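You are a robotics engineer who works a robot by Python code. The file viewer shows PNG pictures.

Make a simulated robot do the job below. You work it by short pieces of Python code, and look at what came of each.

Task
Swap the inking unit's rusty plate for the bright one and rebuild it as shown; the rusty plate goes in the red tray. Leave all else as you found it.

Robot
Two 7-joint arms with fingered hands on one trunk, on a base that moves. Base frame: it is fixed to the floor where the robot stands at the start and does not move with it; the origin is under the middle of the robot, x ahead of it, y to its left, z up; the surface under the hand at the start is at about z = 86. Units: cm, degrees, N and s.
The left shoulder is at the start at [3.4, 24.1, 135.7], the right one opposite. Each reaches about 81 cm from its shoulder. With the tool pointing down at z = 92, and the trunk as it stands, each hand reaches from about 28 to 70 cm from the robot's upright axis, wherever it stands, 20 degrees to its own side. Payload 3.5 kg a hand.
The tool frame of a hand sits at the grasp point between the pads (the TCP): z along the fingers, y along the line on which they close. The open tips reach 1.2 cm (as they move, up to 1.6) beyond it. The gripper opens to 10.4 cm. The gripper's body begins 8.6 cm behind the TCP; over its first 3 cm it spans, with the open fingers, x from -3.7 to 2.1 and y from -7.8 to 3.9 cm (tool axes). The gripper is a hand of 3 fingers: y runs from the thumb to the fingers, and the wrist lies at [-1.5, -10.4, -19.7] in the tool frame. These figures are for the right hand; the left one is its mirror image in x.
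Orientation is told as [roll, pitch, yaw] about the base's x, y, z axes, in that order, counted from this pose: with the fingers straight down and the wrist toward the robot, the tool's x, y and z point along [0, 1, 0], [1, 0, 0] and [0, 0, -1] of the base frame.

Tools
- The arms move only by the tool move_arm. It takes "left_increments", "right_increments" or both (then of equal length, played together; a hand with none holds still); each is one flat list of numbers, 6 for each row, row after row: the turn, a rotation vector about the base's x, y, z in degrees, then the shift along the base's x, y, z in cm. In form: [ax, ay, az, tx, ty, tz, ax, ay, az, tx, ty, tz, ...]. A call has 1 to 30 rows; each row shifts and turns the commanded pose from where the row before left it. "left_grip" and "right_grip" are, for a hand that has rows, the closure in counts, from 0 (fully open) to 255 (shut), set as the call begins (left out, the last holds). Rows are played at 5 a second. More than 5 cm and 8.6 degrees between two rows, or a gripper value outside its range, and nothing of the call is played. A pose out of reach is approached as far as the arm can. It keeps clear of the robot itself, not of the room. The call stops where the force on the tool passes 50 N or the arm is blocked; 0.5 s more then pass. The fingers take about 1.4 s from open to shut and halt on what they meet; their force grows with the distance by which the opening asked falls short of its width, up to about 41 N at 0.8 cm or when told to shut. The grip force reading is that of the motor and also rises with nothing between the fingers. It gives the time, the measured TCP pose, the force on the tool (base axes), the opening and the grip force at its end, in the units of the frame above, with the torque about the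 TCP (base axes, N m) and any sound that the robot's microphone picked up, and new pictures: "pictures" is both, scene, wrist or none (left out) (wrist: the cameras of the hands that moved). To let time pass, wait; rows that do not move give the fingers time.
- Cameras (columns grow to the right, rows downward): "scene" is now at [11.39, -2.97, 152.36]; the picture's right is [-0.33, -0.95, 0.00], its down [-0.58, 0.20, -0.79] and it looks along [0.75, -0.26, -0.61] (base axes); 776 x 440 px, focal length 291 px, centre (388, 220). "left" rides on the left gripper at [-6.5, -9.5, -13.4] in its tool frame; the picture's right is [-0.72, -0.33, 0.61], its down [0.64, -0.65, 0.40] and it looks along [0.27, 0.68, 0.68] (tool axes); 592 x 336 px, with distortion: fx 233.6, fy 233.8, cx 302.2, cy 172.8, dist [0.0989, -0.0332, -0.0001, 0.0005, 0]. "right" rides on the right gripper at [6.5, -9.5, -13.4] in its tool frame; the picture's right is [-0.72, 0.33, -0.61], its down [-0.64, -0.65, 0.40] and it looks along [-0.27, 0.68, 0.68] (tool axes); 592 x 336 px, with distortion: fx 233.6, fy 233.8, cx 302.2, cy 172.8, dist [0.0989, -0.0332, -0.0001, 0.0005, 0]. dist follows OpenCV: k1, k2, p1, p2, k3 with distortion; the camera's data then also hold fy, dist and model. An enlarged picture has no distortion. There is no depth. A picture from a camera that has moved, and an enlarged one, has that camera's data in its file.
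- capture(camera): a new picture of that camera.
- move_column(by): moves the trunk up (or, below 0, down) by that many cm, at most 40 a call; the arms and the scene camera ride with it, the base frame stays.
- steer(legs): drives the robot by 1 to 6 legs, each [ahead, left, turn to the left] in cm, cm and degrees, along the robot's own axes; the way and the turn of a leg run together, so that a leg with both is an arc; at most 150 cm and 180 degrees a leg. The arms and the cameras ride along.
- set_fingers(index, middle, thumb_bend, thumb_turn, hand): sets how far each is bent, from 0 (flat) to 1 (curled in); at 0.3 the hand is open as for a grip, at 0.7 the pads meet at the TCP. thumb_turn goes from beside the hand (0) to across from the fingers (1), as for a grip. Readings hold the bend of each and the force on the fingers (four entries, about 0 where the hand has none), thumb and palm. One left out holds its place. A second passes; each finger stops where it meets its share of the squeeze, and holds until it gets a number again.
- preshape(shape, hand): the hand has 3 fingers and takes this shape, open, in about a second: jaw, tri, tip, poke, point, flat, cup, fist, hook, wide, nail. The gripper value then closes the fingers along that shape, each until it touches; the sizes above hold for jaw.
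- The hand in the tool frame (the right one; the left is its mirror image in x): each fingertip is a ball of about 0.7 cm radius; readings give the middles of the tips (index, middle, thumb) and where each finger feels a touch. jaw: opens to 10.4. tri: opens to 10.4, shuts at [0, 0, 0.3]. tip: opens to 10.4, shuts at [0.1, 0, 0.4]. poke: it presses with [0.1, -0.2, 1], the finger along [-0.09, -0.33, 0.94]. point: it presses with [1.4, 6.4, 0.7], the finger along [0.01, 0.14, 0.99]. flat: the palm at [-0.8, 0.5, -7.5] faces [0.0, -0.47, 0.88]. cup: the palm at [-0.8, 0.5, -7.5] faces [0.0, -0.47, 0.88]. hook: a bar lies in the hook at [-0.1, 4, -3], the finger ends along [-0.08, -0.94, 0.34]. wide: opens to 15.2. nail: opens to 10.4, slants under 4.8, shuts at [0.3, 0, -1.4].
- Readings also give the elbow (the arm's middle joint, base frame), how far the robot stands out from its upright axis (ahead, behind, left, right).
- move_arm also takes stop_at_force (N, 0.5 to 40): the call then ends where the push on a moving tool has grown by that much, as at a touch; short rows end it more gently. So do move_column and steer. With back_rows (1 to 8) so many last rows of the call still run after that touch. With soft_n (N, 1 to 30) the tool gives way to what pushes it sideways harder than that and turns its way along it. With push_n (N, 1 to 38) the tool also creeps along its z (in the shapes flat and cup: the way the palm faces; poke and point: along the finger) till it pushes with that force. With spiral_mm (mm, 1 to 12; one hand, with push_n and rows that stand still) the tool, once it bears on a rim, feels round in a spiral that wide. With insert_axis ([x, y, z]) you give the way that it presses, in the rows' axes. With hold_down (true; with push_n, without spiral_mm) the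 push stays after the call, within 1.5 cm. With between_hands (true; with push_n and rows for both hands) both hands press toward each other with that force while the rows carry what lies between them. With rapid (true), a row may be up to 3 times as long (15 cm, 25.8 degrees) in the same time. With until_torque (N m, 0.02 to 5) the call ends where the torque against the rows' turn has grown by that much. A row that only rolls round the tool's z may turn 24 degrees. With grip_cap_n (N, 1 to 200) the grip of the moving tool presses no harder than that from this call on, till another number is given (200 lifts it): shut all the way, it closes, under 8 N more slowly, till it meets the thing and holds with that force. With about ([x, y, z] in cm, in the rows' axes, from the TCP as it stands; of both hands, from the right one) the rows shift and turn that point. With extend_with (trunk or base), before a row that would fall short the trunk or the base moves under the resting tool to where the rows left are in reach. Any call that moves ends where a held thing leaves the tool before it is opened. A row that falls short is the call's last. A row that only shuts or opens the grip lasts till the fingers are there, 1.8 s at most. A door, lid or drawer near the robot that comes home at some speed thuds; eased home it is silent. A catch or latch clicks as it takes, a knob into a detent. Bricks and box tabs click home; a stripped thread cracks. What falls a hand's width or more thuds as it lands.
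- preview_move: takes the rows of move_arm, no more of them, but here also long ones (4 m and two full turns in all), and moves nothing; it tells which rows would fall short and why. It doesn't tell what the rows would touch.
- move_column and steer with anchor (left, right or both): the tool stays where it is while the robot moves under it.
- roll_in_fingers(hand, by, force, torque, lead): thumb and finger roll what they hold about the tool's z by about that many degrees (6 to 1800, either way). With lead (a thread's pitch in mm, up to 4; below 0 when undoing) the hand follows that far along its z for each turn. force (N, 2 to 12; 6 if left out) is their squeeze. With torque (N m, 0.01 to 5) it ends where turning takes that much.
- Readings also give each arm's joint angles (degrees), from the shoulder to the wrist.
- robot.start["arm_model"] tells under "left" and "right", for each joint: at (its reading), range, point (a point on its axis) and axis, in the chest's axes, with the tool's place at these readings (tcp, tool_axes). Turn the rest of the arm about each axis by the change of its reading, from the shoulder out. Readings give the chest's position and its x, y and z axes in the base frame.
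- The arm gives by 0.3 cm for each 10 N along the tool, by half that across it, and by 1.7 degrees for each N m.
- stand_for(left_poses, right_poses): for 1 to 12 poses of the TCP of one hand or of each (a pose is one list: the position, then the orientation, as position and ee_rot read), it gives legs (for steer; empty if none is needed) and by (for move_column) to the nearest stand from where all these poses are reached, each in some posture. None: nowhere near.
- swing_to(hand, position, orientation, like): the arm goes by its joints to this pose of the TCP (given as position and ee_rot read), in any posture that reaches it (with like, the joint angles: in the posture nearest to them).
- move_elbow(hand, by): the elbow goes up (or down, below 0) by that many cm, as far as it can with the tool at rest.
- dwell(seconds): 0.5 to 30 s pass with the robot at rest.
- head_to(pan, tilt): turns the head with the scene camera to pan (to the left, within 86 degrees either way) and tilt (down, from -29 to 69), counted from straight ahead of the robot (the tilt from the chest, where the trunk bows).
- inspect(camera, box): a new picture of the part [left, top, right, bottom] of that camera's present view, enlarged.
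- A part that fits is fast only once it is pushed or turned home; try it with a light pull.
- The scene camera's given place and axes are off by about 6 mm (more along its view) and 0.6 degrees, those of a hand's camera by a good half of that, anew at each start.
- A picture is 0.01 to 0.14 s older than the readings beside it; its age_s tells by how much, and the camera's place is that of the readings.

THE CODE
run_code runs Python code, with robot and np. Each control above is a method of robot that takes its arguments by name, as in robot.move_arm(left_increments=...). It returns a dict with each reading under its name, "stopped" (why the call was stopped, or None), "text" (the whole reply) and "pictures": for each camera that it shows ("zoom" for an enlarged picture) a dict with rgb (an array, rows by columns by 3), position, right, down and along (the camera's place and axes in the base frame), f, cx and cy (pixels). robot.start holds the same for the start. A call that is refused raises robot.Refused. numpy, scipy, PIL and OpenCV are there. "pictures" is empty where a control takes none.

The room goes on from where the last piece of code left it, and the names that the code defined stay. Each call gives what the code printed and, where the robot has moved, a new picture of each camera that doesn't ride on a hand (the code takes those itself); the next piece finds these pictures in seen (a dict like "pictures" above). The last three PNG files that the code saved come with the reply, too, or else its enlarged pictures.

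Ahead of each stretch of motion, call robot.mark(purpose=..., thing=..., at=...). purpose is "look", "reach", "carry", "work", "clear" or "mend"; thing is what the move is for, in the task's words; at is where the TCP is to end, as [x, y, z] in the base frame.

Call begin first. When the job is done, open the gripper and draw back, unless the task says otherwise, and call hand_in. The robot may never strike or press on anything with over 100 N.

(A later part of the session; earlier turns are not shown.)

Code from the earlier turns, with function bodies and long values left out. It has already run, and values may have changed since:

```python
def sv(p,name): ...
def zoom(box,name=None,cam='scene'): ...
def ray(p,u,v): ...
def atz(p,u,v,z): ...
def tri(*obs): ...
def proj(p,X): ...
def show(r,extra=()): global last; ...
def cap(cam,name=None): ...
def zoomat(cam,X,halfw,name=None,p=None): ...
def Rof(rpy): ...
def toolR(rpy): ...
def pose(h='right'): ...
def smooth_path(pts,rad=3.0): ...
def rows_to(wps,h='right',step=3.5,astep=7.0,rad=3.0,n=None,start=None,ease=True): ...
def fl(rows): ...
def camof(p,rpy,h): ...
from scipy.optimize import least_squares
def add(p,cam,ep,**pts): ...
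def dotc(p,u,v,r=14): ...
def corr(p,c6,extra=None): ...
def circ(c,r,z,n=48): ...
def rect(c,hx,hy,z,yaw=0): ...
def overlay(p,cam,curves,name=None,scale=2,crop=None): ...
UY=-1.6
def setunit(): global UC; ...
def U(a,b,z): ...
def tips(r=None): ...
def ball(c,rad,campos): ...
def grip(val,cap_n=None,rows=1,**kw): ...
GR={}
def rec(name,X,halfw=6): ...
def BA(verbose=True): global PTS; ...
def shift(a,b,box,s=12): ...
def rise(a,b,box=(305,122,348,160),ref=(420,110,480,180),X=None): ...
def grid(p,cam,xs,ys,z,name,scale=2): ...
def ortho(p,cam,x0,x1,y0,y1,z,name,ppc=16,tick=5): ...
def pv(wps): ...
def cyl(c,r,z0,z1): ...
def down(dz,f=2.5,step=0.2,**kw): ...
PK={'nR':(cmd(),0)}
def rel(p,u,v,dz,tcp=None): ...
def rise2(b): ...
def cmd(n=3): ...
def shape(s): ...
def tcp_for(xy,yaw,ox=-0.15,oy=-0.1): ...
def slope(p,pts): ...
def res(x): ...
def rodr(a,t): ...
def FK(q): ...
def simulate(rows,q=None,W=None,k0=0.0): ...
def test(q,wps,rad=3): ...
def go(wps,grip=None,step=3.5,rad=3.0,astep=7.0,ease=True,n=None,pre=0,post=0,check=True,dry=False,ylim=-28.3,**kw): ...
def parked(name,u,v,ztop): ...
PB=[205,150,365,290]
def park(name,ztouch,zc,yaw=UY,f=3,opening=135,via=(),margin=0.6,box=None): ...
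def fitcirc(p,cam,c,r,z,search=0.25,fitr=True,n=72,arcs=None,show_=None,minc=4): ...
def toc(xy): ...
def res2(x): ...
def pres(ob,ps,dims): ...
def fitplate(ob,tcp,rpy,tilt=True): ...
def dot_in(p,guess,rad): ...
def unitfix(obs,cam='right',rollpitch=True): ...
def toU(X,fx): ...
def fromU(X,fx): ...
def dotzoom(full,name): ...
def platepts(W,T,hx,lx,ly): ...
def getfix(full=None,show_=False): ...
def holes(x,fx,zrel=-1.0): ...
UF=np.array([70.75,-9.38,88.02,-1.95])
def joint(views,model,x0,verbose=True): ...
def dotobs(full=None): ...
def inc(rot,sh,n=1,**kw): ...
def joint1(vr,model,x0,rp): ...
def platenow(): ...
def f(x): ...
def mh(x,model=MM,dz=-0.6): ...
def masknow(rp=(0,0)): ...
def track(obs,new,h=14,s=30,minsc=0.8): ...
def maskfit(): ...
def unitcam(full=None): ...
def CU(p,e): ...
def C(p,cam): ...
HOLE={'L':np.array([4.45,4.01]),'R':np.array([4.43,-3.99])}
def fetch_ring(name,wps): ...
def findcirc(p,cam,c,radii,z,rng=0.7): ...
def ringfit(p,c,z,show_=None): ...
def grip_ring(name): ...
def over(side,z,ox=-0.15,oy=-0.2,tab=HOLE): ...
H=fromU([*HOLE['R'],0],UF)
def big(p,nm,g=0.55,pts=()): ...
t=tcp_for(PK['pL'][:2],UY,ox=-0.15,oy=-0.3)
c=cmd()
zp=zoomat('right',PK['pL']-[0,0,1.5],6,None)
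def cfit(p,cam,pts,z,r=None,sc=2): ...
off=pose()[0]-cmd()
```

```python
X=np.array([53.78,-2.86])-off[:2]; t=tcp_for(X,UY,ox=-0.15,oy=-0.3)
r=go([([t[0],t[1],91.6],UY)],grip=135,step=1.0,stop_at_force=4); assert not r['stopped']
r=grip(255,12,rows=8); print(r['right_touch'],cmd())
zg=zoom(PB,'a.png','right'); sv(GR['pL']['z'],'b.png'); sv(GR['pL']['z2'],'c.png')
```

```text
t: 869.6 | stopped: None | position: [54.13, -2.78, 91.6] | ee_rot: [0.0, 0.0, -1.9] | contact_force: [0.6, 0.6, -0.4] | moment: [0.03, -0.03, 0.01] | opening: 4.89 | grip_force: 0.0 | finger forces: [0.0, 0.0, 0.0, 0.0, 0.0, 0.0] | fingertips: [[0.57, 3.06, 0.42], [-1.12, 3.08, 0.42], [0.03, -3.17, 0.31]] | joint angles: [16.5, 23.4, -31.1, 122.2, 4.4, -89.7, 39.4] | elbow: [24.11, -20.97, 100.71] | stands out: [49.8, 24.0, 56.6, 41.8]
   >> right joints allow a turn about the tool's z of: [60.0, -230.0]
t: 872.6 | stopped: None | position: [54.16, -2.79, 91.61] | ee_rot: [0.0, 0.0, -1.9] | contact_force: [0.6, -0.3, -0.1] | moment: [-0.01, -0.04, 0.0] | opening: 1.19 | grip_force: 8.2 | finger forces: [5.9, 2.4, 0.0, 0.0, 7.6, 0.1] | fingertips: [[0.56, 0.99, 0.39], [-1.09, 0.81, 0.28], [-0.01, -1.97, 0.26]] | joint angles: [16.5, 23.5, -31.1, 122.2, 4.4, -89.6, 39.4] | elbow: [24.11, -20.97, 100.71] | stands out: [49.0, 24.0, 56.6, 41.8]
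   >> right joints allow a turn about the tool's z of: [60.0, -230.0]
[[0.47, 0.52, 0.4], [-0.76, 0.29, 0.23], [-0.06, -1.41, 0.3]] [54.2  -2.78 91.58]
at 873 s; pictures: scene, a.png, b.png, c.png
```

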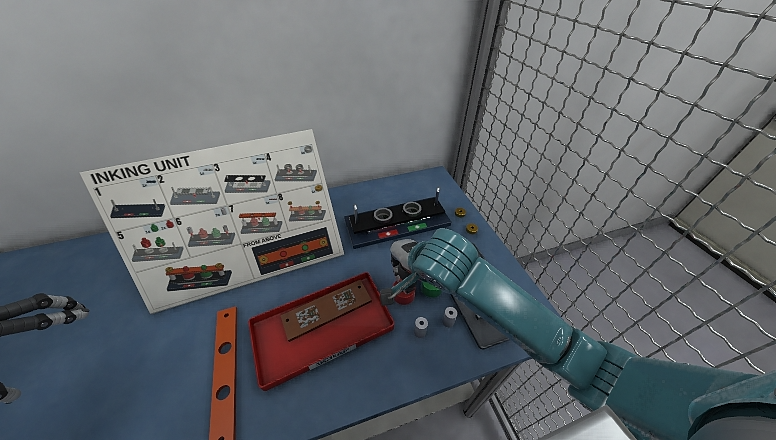

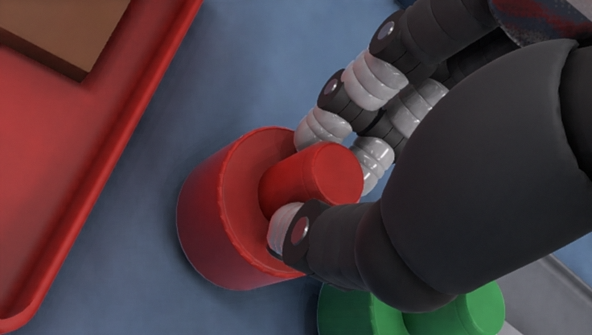

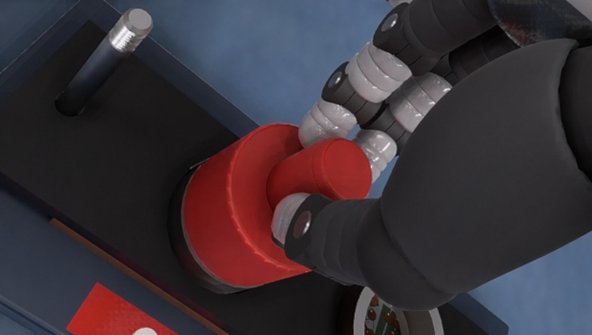

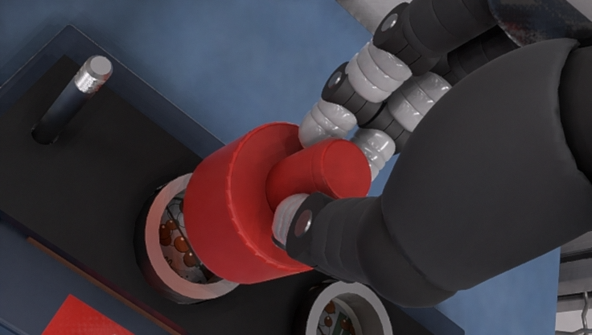

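```python
H=fromU([*HOLE['L'],0],UF)
off=pose()[0]-cmd()
c_,r_,n_=fitcirc(zg,'right',X+off[:2],2.39,89.93+off[2],0.3,arcs=[(0,170)],show_='c.png'); print(c_-pose()[0][:2],r_,n_)
c0,r0,n0=fitcirc(GR['pL']['z'],'right',GR['pL']['pose'][0][:2]-[0.3,0.15],2.39,GR['pL']['pose'][0][2]-1.7,0.3,arcs=[(0,170)]); print(c0-GR['pL']['pose'][0][:2],r0,n0)
d=(c_-pose()[0][:2])-(c0-GR['pL']['pose'][0][:2]); t=GR['pL']['cmd'][:2]-d; print(d,t); assert np.abs(d).max()<0.35
robot.mark(purpose='carry',thing='red plunger',at=[t[0],t[1],95.7])
c=cmd()
go([([c[0],c[1],98.5],UY),([t[0],t[1],98.8],UY),([t[0],t[1],96.6],UY)],rad=2.0,step=3.0,post=1)
print(cmd())
zr2=zoom(PB,None,'right'); zl2=zoomat('left',[H[0],H[1],92.0],5,None)
big(zr2,'a.png'); big(zl2,'b.png')
```

```text
[-0.31 -0.05] 2.3624705480057933 24
[-0.23 -0.11] 2.309124411436132 26
[-0.08  0.05] [75.7  -5.43]
elbow ymin -20.7 zmin 100.9 wrist ymin -6.7 q end [ 52.  12. -27.  69.  15. -75.  23.]
t: 875.6 | stopped: None | position: [75.55, -5.47, 96.6] | ee_rot: [0.0, 0.3, -1.5] | contact_force: [-0.4, -0.3, -0.7] | moment: [0.01, -0.02, -0.03] | opening: 1.08 | grip_force: 11.7 | finger forces: [7.8, 4.1, 0.1, 0.0, 10.5, 0.0] | fingertips: [[0.49, 1.02, 0.42], [-1.1, 0.88, 0.37], [-0.11, -1.96, 0.3]] | joint angles: [52.2, 12.1, -27.0, 69.1, 15.6, -74.7, 22.1] | elbow: [39.13, -15.21, 109.29] | stands out: [69.6, 24.0, 56.6, 36.0]
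   >> right joints allow a turn about the tool's z of: [70.0, -60.0]
[75.68 -5.44 96.63]
at 876 s; pictures: scene, c.png, a.png, b.png
```

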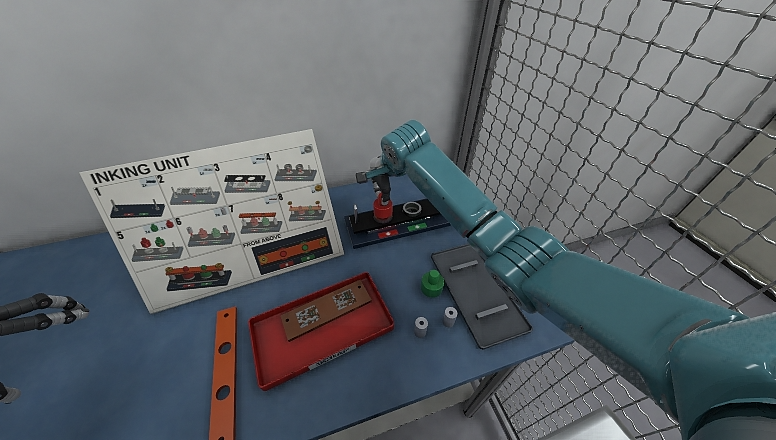

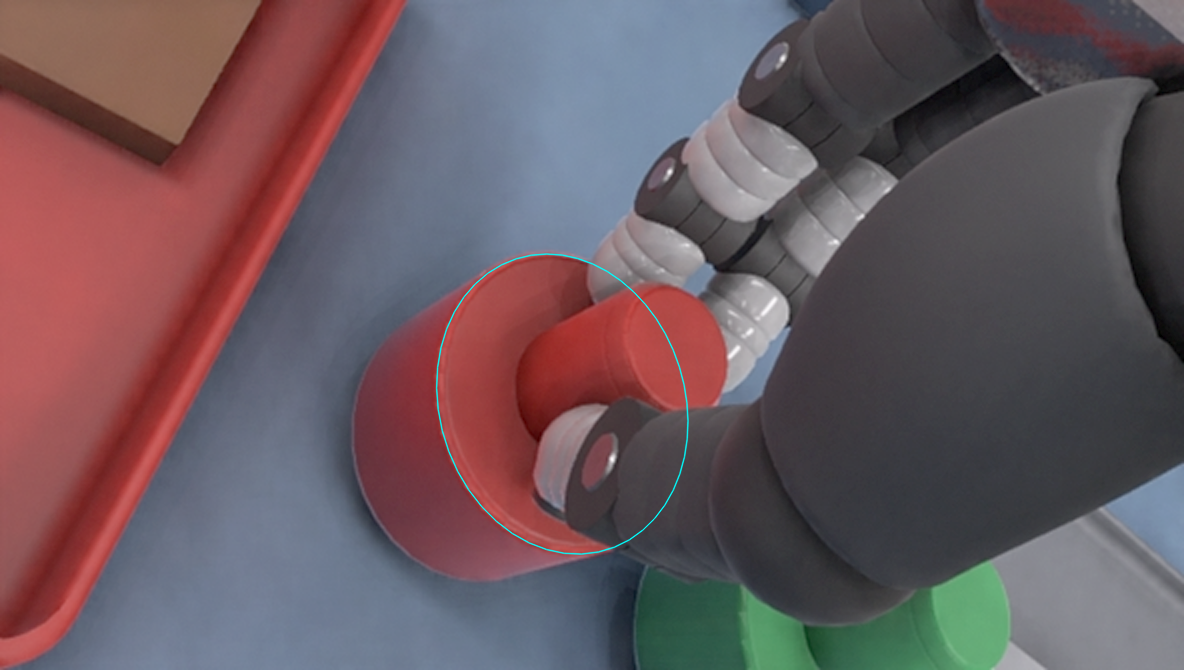

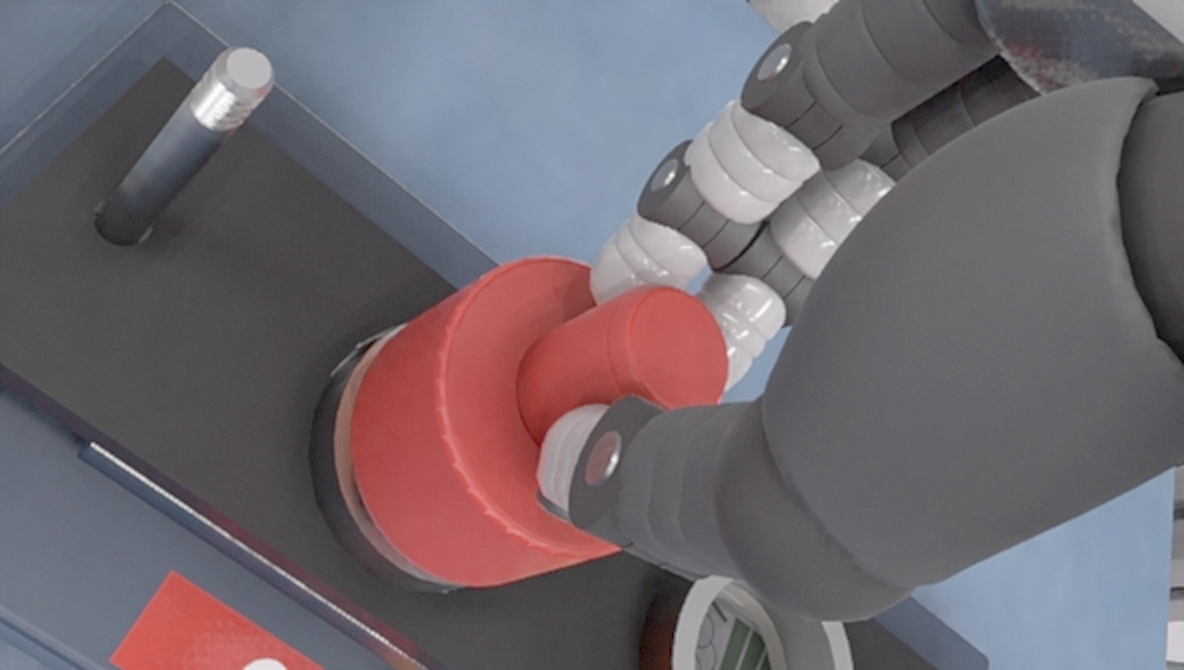

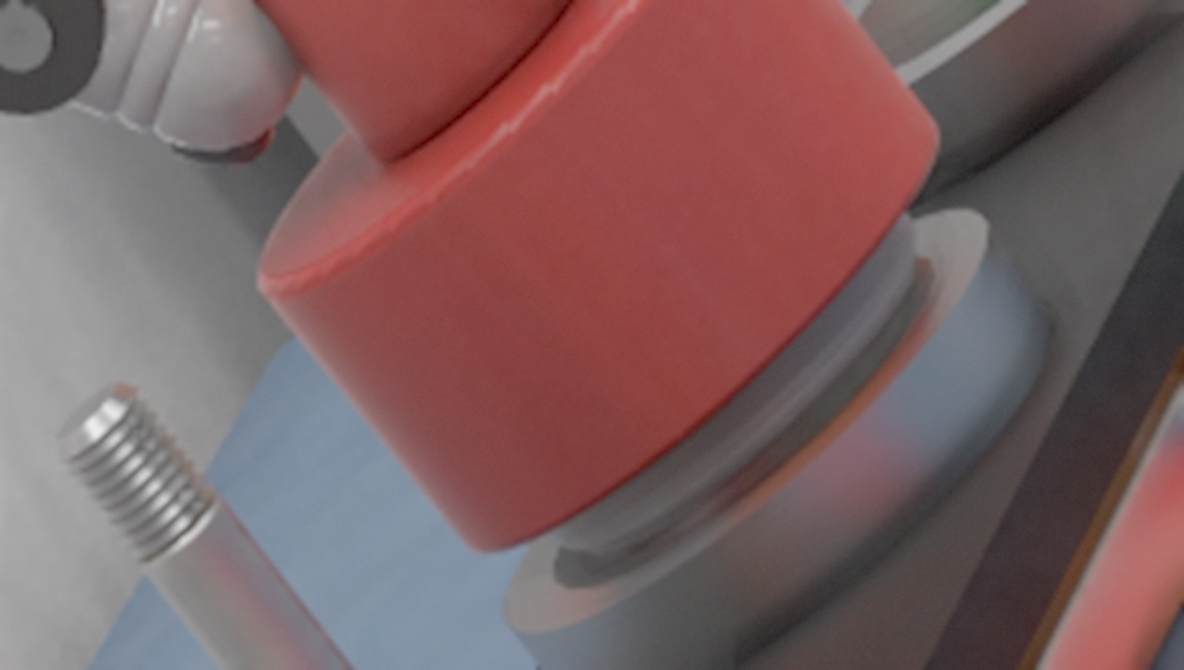

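```python
hr=[(385,335),(352,372),(335,425),(339,485),(368,540),(410,572)]
rr=[(380,350),(358,390),(352,440),(365,498),(400,550),(450,580),(500,583)]
hl=[(503,607),(515,631),(560,630),(640,592),(750,513),(850,423),(930,338),(980,265),(987,228),(965,209),(520,565)]
rl=[(478,550),(520,546),(600,500),(700,424),(800,332),(880,243),(930,175),(939,135)]
hR_=cfit(zr2,'right',hr,91.0,2.4); hL_=cfit(zl2,'left',hl,91.0,2.4); print(hR_,hL_)
for z in (91.8,91.9,92.0,92.1): a=cfit(zr2,'right',rr,z,2.38); b=cfit(zl2,'left',rl,z,2.38); print(z,a[0]-hR_[0],b[0]-hL_[0],a[1],b[1])
big(zr2,'a.png',pts=hr+rr); big(zl2,'b.png',pts=hl+rl)
```

```text
(array([75.35, -5.52]), array([-0.01,  0.  , -0.  ,  0.01,  0.  , -0.01])) (array([75.36, -5.36]), array([-0.02, -0.01,  0.03,  0.04, -0.02, -0.07, -0.02,  0.02, -0.01, -0.01, -0.06]))
91.8 [-0.1  -0.01] [ 0.07 -0.22] [ 0.01  0.03 -0.   -0.02 -0.01  0.01  0.03] [-0.01  0.11  0.07 -0.01 -0.07 -0.05  0.07  0.08]
91.9 [-0.14  0.02] [-0.11  0.09] [ 0.01  0.02 -0.   -0.02 -0.01  0.01  0.03] [-0.01  0.11  0.07 -0.01 -0.07 -0.05  0.06  0.06]
92.0 [-0.17  0.05] [-0.29  0.4 ] [ 0.    0.02  0.   -0.02 -0.01  0.    0.02] [-0.02  0.11  0.07 -0.01 -0.07 -0.06  0.05  0.05]
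92.1 [-0.2   0.08] [-0.47  0.72] [-0.    0.02  0.   -0.01 -0.01  0.    0.01] [-0.02  0.11  0.07 -0.01 -0.06 -0.06  0.04  0.03]
at 876 s; pictures: a.png, b.png
```

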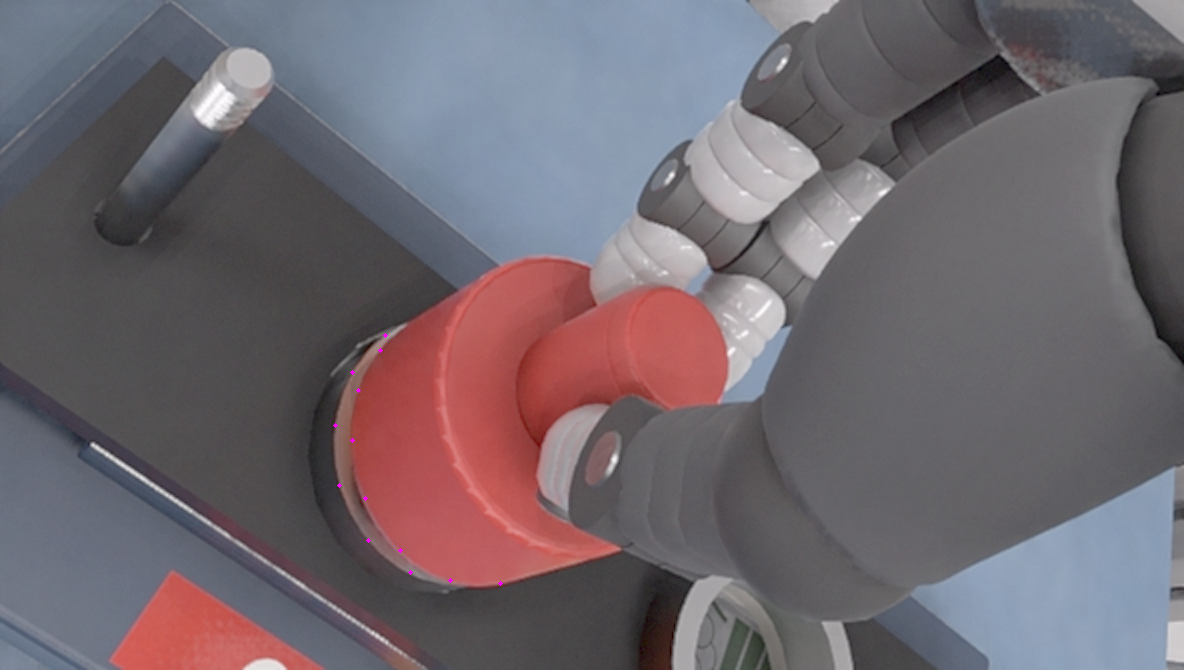

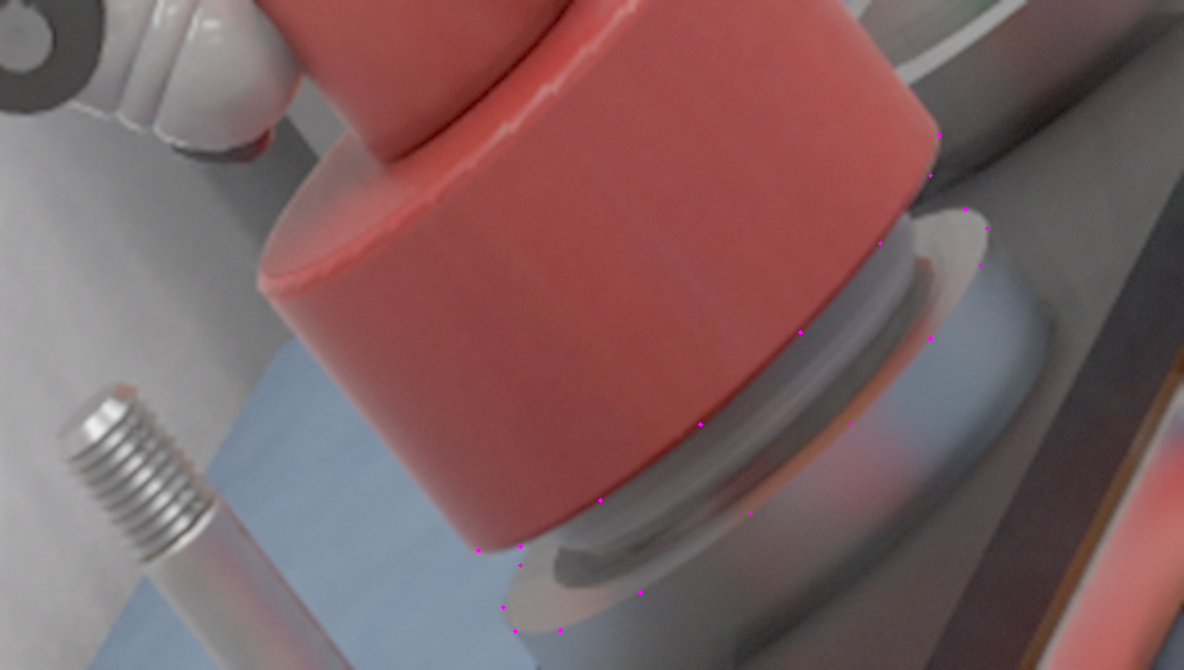

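```python
rows=[[0,0,0,0.11,-0.02,-0.05]]+[[0,0,0,0,0,-0.19]]*5
r=robot.move_arm(right_increments=fl(np.array(rows)),stop_at_force=2.5); show(r); print(cmd())
zoom(PB,'a.png','right'); zoomat('left',[75.4,-5.5,92.5],6,'b.png')
```

```text
t: 877.0 | stopped: None | position: [75.72, -5.36, 95.78] | ee_rot: [0.0, 0.2, -1.5] | contact_force: [-0.5, 0.2, -0.7] | moment: [-0.02, 0.0, 0.0] | opening: 1.08 | grip_force: 11.7 | finger forces: [7.8, 4.2, 0.1, 0.0, 10.9, 0.0] | fingertips: [[0.49, 1.02, 0.42], [-1.1, 0.88, 0.37], [-0.11, -1.96, 0.3]] | joint angles: [51.9, 11.8, -27.2, 67.8, 15.3, -73.1, 22.0] | elbow: [39.45, -15.05, 109.65] | stands out: [69.8, 24.0, 56.6, 35.9]
   >> right joints allow a turn about the tool's z of: [60.0, -60.0]
[75.78 -5.47 95.63]
at 877 s; pictures: scene, a.png, b.png
```

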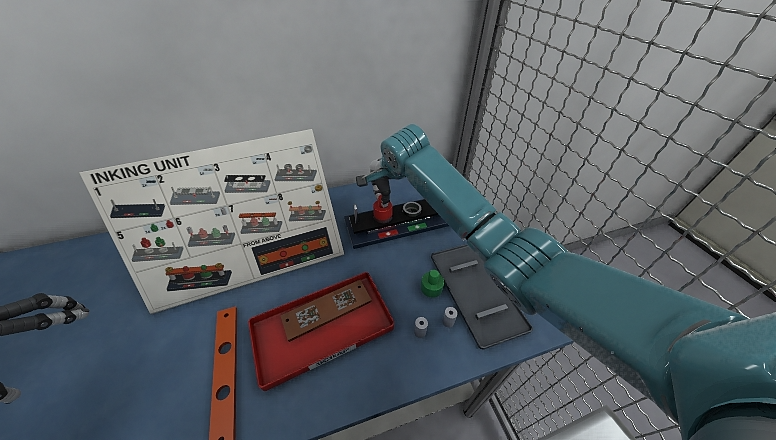

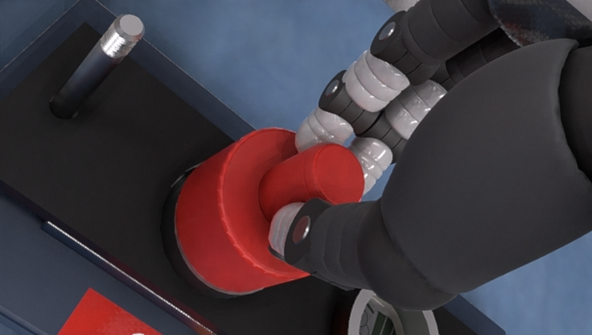

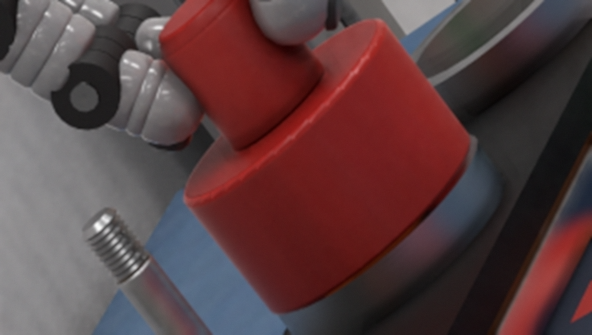

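```python
down(0.15,f=2,step=0.15)
robot.mark(purpose='clear',thing='red plunger',at=[75.8,-5.5,99.5])
grip(135,rows=3)
zoomat('left',[75.4,-5.5,92.5],6,'a.png')
t=tcp_for(PK['pR'][:2]+[0.1,-0.1],UY,ox=-0.15,oy=-0.3)
robot.mark(purpose='reach',thing='green plunger',at=[t[0],t[1],91.6])
c=cmd()
go([([c[0],c[1],100.2],UY),([c[0]-8,c[1]-1.4,100.2],UY),([t[0],t[1],97.0],UY),([t[0],t[1],94.2],UY)],rad=2.0,post=1)
zp=zoomat('right',PK['pR']-[0,0,1.5],6,None); big(zp,'b.png',0.7); print(cmd())
```

```text
t: 878.0 | stopped: stopped in row 1 (right hand): the force on the tool changed by as much as was asked; the commanded pose now lies on the row's line, as far along as the tool got | position: [75.69, -5.33, 95.73] | ee_rot: [0.0, 0.2, -1.5] | contact_force: [-0.4, -0.5, 0.3] | moment: [-0.01, 0.0, -0.01] | opening: 1.08 | grip_force: 12.0 | finger forces: [8.2, 4.5, 0.0, 0.0, 11.2, 0.0] | fingertips: [[0.49, 1.02, 0.42], [-1.1, 0.88, 0.37], [-0.11, -1.96, 0.3]] | joint angles: [51.9, 11.8, -27.2, 67.8, 15.2, -73.1, 22.0] | elbow: [39.4, -15.03, 109.68] | stands out: [69.8, 24.0, 56.6, 35.9]
   >> right joints allow a turn about the tool's z of: [60.0, -60.0]
   >> stopped in row 1 (right hand): the force on the tool changed by as much as was asked; the commanded pose now lies on the row's line, as far along as the tool got
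t: 880.0 | stopped: None | position: [75.84, -5.5, 95.68] | ee_rot: [0.0, 0.2, -1.5] | contact_force: [1.2, -0.2, 0.5] | moment: [0.01, -0.02, 0.01] | opening: 4.85 | grip_force: 0.1 | finger forces: [0.0, 0.1, 0.0, 0.0, 0.0, 0.0] | fingertips: [[0.5, 3.17, 0.4], [-1.1, 3.18, 0.46], [-0.04, -3.3, 0.24]] | joint angles: [51.9, 11.8, -27.2, 67.7, 15.2, -73.1, 22.0] | elbow: [39.4, -14.94, 109.37] | stands out: [71.5, 24.0, 56.6, 35.9]
   >> right joints allow a turn about the tool's z of: [60.0, -60.0]
elbow ymin -24.7 zmin 102.0 wrist ymin -10.5 q end [ 13.  31. -19. 128.  15. -90.  34.]
t: 882.7 | stopped: None | position: [53.62, -9.17, 94.27] | ee_rot: [0.0, 0.0, -1.5] | contact_force: [0.7, -0.3, -0.3] | moment: [0.0, 0.01, 0.0] | opening: 4.85 | grip_force: 0.0 | finger forces: [0.0, 0.0, 0.0, 0.0, 0.1, 0.1] | fingertips: [[0.5, 3.17, 0.4], [-1.1, 3.18, 0.46], [-0.04, -3.3, 0.24]] | joint angles: [12.4, 29.7, -18.6, 127.7, 14.2, -90.0, 32.7] | elbow: [21.87, -24.32, 101.36] | stands out: [49.3, 24.0, 56.6, 45.2]
   >> right joints allow a turn about the tool's z of: [60.0, -230.0]
[53.71 -9.17 94.2 ]
at 883 s; pictures: scene, a.png, b.png
```

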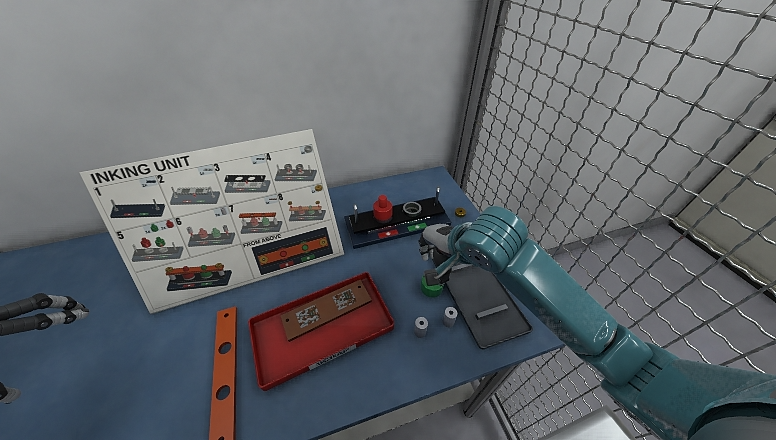

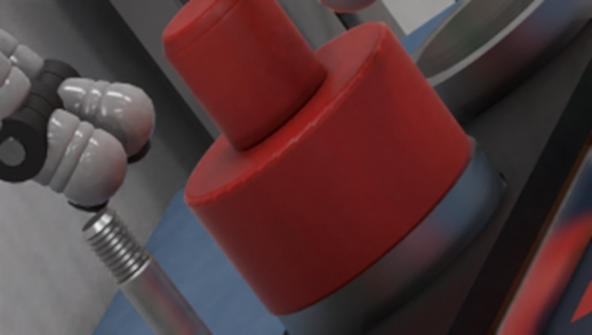

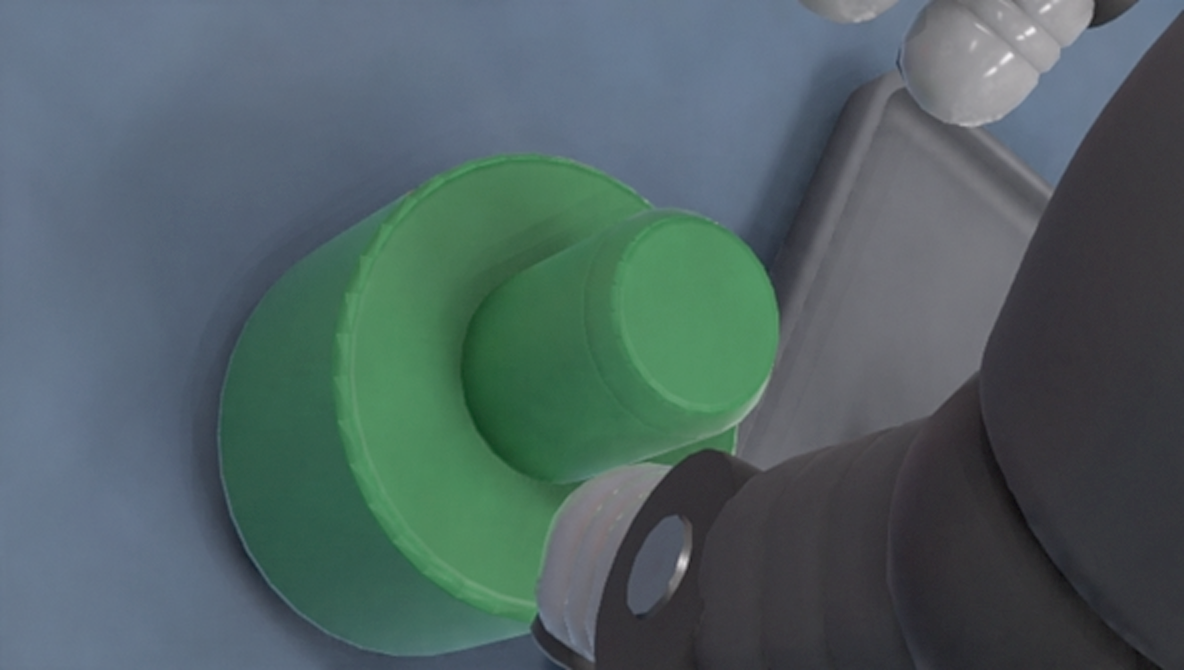

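```python
off=pose()[0]-cmd(); print(off)
a=cfit(zp,'right',[(692,215),(748,248),(779,320),(765,383),(712,412),(658,388),(620,322),(628,253)],92.63+off[2])
b=cfit(zp,'right',[(528,153),(622,183),(423,183),(353,268),(334,375),(358,485),(423,574),(502,618),(738,440)],89.93+off[2]); print(a,b)
X=(a[0][:2]+b[0][:2])/2-off[:2]; assert np.linalg.norm(X-PK['pR'][:2])<0.5
t=tcp_for(X,UY,ox=-0.15,oy=-0.3)
r=go([([t[0],t[1],91.6],UY)],step=1.0,stop_at_force=4); assert not r['stopped']
r=grip(255,12,rows=8); print(r['right_touch'],cmd())
zg2=zoom(PB,'a.png','right'); sv(GR['pR']['z'],'b.png'); print(GR['pR']['cmd'])
```

```text
[-0.09  0.    0.07]
(array([53.44, -9.33,  0.92]), array([ 0.01, -0.02, -0.  ,  0.02,  0.01, -0.02, -0.  ,  0.01])) (array([53.39, -9.3 ,  2.39]), array([-0.  , -0.01,  0.01,  0.02, -0.01, -0.01, -0.  ,  0.  ,  0.01]))
t: 884.2 | stopped: None | position: [53.75, -9.29, 91.45] | ee_rot: [0.0, 0.0, -1.5] | contact_force: [-0.2, 0.0, 0.4] | moment: [-0.01, 0.01, 0.02] | opening: 4.85 | grip_force: 0.0 | finger forces: [0.0, 0.0, 0.0, 0.0, 0.1, 0.0] | fingertips: [[0.5, 3.17, 0.4], [-1.1, 3.18, 0.46], [-0.04, -3.3, 0.24]] | joint angles: [10.2, 30.2, -19.9, 124.4, 12.5, -84.5, 33.2] | elbow: [21.1, -24.66, 101.5] | stands out: [49.4, 24.0, 56.6, 45.4]
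   >> right joints allow a turn about the tool's z of: [70.0, -230.0]
t: 887.0 | stopped: None | position: [53.76, -9.26, 91.45] | ee_rot: [0.1, 0.0, -1.5] | contact_force: [0.2, 0.0, 0.1] | moment: [0.0, -0.04, 0.05] | opening: 1.36 | grip_force: 8.1 | finger forces: [5.2, 4.0, 0.0, 0.0, 7.8, 0.0] | fingertips: [[0.6, 1.01, 0.4], [-1.1, 0.91, 0.4], [-0.04, -1.97, 0.3]] | joint angles: [10.2, 30.2, -19.9, 124.4, 12.6, -84.4, 33.2] | elbow: [21.1, -24.66, 101.5] | stands out: [49.0, 24.0, 56.6, 45.4]
   >> right joints allow a turn about the tool's z of: [70.0, -230.0]
[[0.42, 0.62, 0.41], [-0.7, 0.48, 0.36], [-0.15, -1.39, 0.28]] [53.79 -9.22 91.6 ]
[ 75.15 -13.36  95.67]
at 887 s; pictures: scene, a.png, b.png
```

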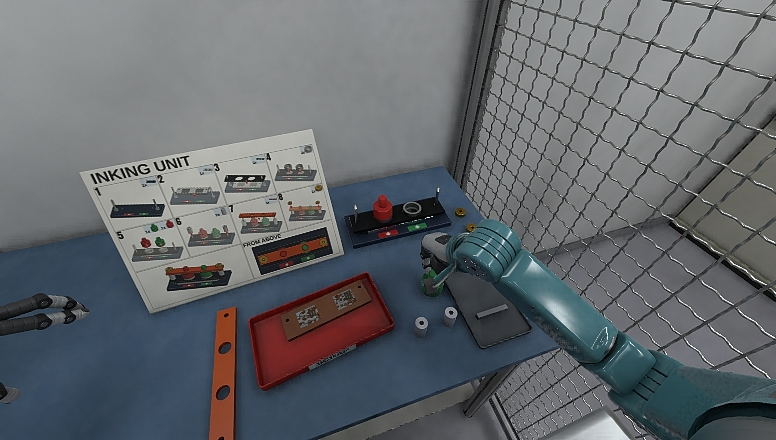

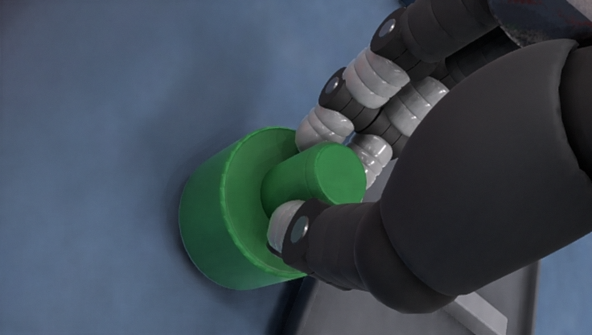

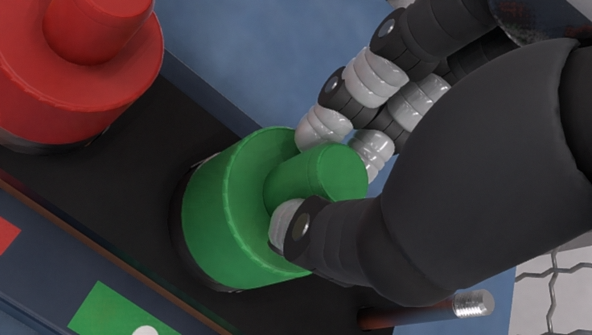

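```python
H=fromU([*HOLE['R'],0],UF); t=np.array([75.38,-13.36])
robot.mark(purpose='carry',thing='green plunger',at=[t[0],t[1],95.6])
c=cmd()
go([([c[0],c[1],98.5],UY),([t[0]-5,t[1],98.8],UY),([t[0],t[1],98.8],UY),([t[0],t[1],96.6],UY)],rad=2.0,step=3.0,post=1)
print(cmd())
zr2=zoom(PB,None,'right'); zl2=zoomat('left',[H[0],H[1],92.0],5,None)
big(zr2,'a.png'); big(zl2,'b.png')
```

```text
elbow ymin -24.6 zmin 101.8 wrist ymin -14.6 q end [ 50.  20. -22.  70.  22. -73.  15.]
t: 889.9 | stopped: None | position: [75.48, -13.46, 96.6] | ee_rot: [0.0, 0.1, -1.5] | contact_force: [-0.1, -1.0, -1.1] | moment: [-0.02, -0.02, 0.01] | opening: 1.2 | grip_force: 11.8 | finger forces: [7.2, 3.8, 0.0, 0.0, 10.9, 0.0] | fingertips: [[0.6, 1.01, 0.4], [-1.15, 0.75, 0.46], [0.15, -1.9, 0.27]] | joint angles: [50.2, 19.6, -21.5, 70.2, 21.6, -73.1, 14.2] | elbow: [38.39, -19.84, 109.57] | stands out: [69.4, 24.0, 56.6, 39.9]
   >> right joints allow a turn about the tool's z of: [70.0, -60.0]
[ 75.42 -13.37  96.61]
at 890 s; pictures: scene, a.png, b.png
```

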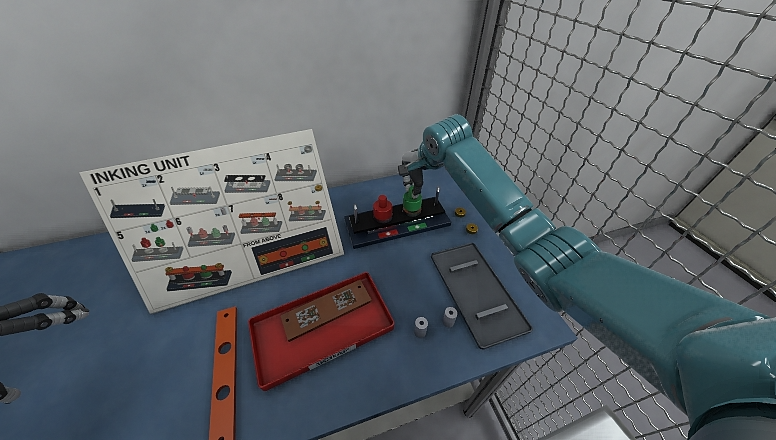

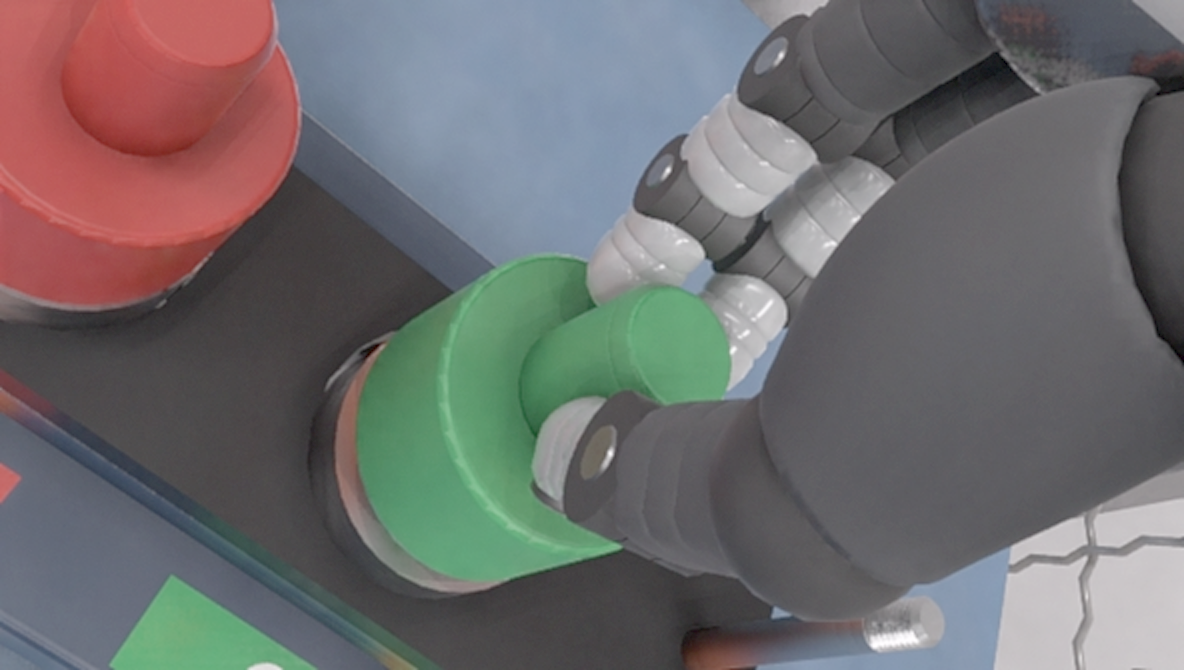

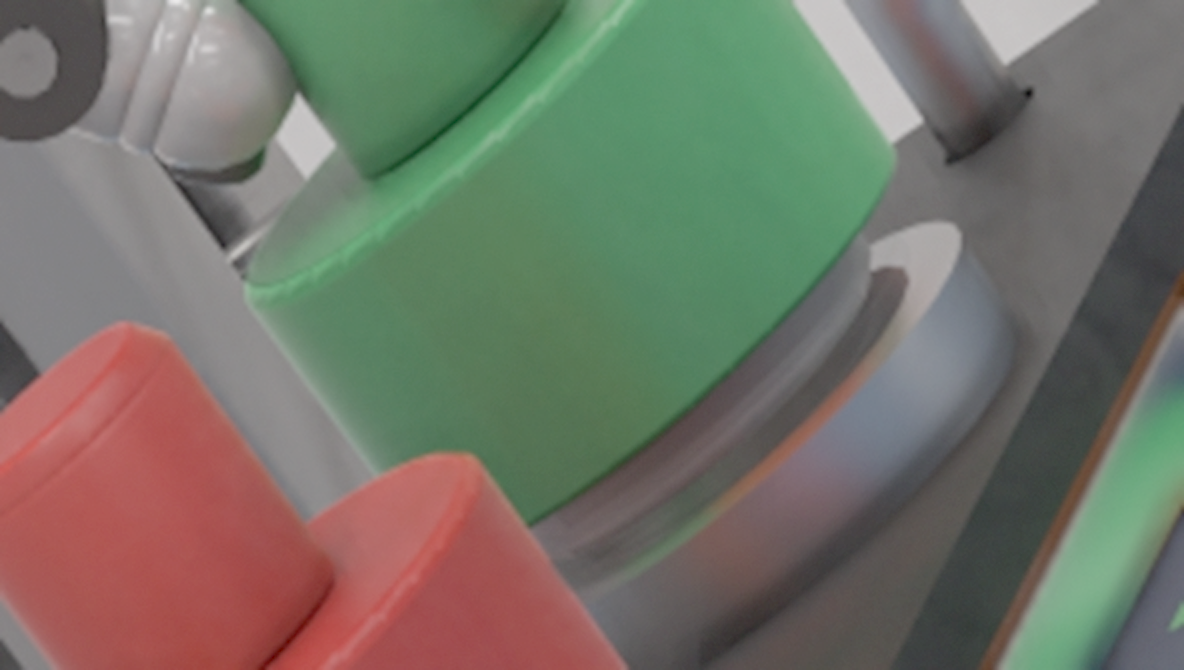

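```python
hr=[(380,346),(350,385),(336,435),(340,495),(368,548),(410,582),(455,593)]
rr=[(385,343),(365,380),(357,435),(369,493),(404,546),(452,576),(502,580)]
hl=[(600,590),(660,558),(750,485),(850,385),(920,315),(955,265),(961,238),(945,221),(910,226),(875,243)]
rl=[(530,524),(600,480),(700,403),(790,313),(855,238),(885,188),(894,158)]
hR_=cfit(zr2,'right',hr,91.0,2.4); hL_=cfit(zl2,'left',hl,91.0,2.4); print(hR_,hL_)
for z in (91.8,91.9,92.0,92.1): a=cfit(zr2,'right',rr,z,2.38); b=cfit(zl2,'left',rl,z,2.38); print(z,a[0]-hR_[0],b[0]-hL_[0],a[1],b[1])
big(zr2,'a.png',pts=hr+rr); big(zl2,'b.png',pts=hl+rl)
```

```text
(array([ 74.9 , -13.51]), array([ 0.01, -0.  , -0.02,  0.  , -0.  ,  0.01,  0.  ])) (array([ 75.09, -13.39]), array([-0.12,  0.04, -0.06, -0.21,  0.01,  0.07,  0.03, -0.01, -0.03, -0.09]))
91.8 [0.1  0.04] [ 0.22 -0.28] [ 0.05  0.02 -0.01 -0.02 -0.01  0.02  0.04] [-0.03  0.02  0.08 -0.03 -0.01 -0.01  0.02]
91.9 [0.07 0.07] [0.05 0.08] [ 0.04  0.02 -0.01 -0.02 -0.01  0.02  0.04] [-0.03  0.02  0.09 -0.03 -0.01 -0.02  0.02]
92.0 [0.03 0.1 ] [-0.12  0.44] [ 0.03  0.02 -0.01 -0.02 -0.01  0.01  0.03] [-0.04  0.01  0.09 -0.02 -0.   -0.02  0.01]
92.1 [-0.    0.13] [-2.83  3.77] [ 0.02  0.01 -0.01 -0.02 -0.01  0.01  0.02] [ 0.79  0.01 -0.81 -0.71 -0.05  0.72  1.36]
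at 890 s; pictures: a.png, b.png
```

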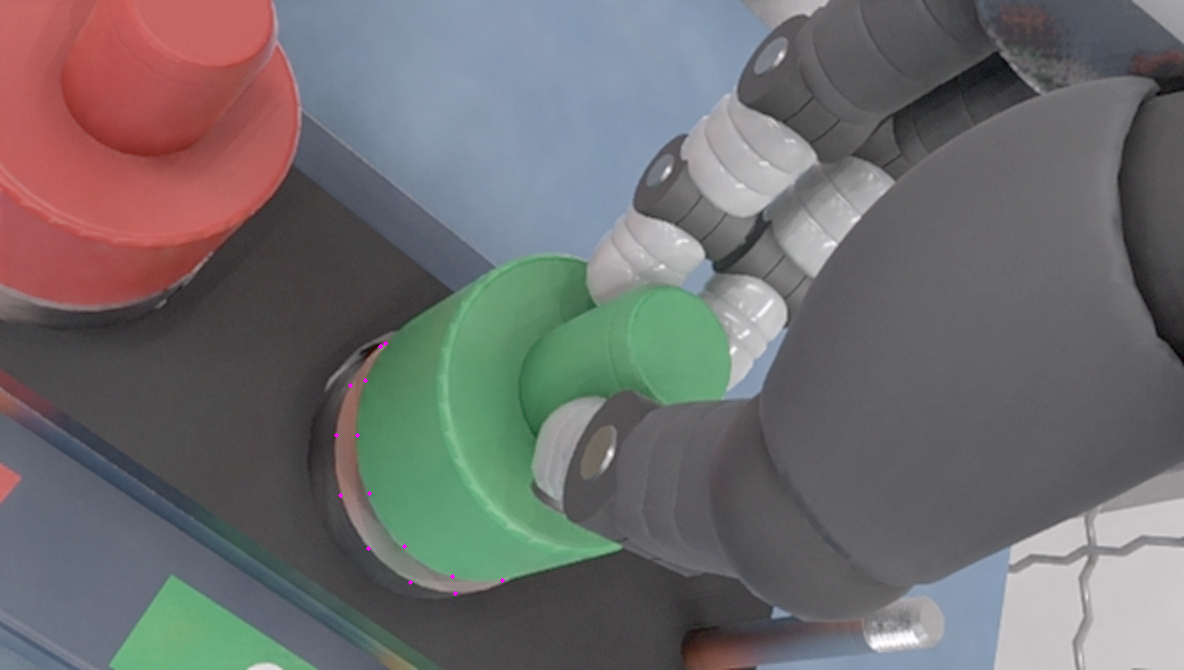

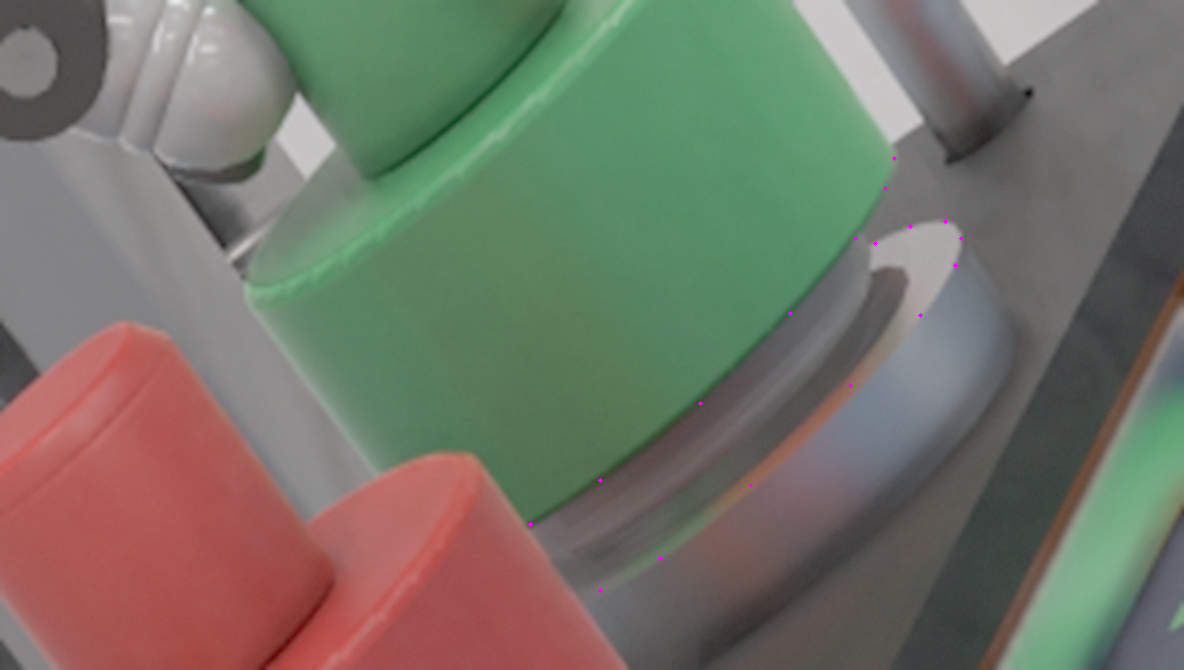

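```python
rows=[[0,0,0,-0.06,-0.06,-0.1]]+[[0,0,0,0,0,-0.19]]*5
r=robot.move_arm(right_increments=fl(np.array(rows)),stop_at_force=2.5); show(r); print(cmd())
zoom(PB,'a.png','right'); zoomat('left',[75.1,-12.5,92.5],6,'b.png')
```

```text
t: 891.5 | stopped: None | position: [75.27, -13.37, 95.75] | ee_rot: [0.1, -0.1, -1.5] | contact_force: [0.2, -0.5, 1.1] | moment: [0.0, -0.02, 0.0] | opening: 1.21 | grip_force: 12.1 | finger forces: [7.6, 4.1, 0.1, 0.1, 11.5, 0.0] | fingertips: [[0.6, 1.01, 0.4], [-1.15, 0.75, 0.46], [0.15, -1.9, 0.27]] | joint angles: [49.4, 19.4, -21.6, 69.6, 21.3, -71.6, 14.1] | elbow: [37.93, -19.12, 109.33] | stands out: [69.3, 24.0, 56.6, 39.8]
   >> right joints allow a turn about the tool's z of: [70.0, -50.0]
[ 75.35 -13.44  95.58]
at 892 s; pictures: scene, a.png, b.png
```

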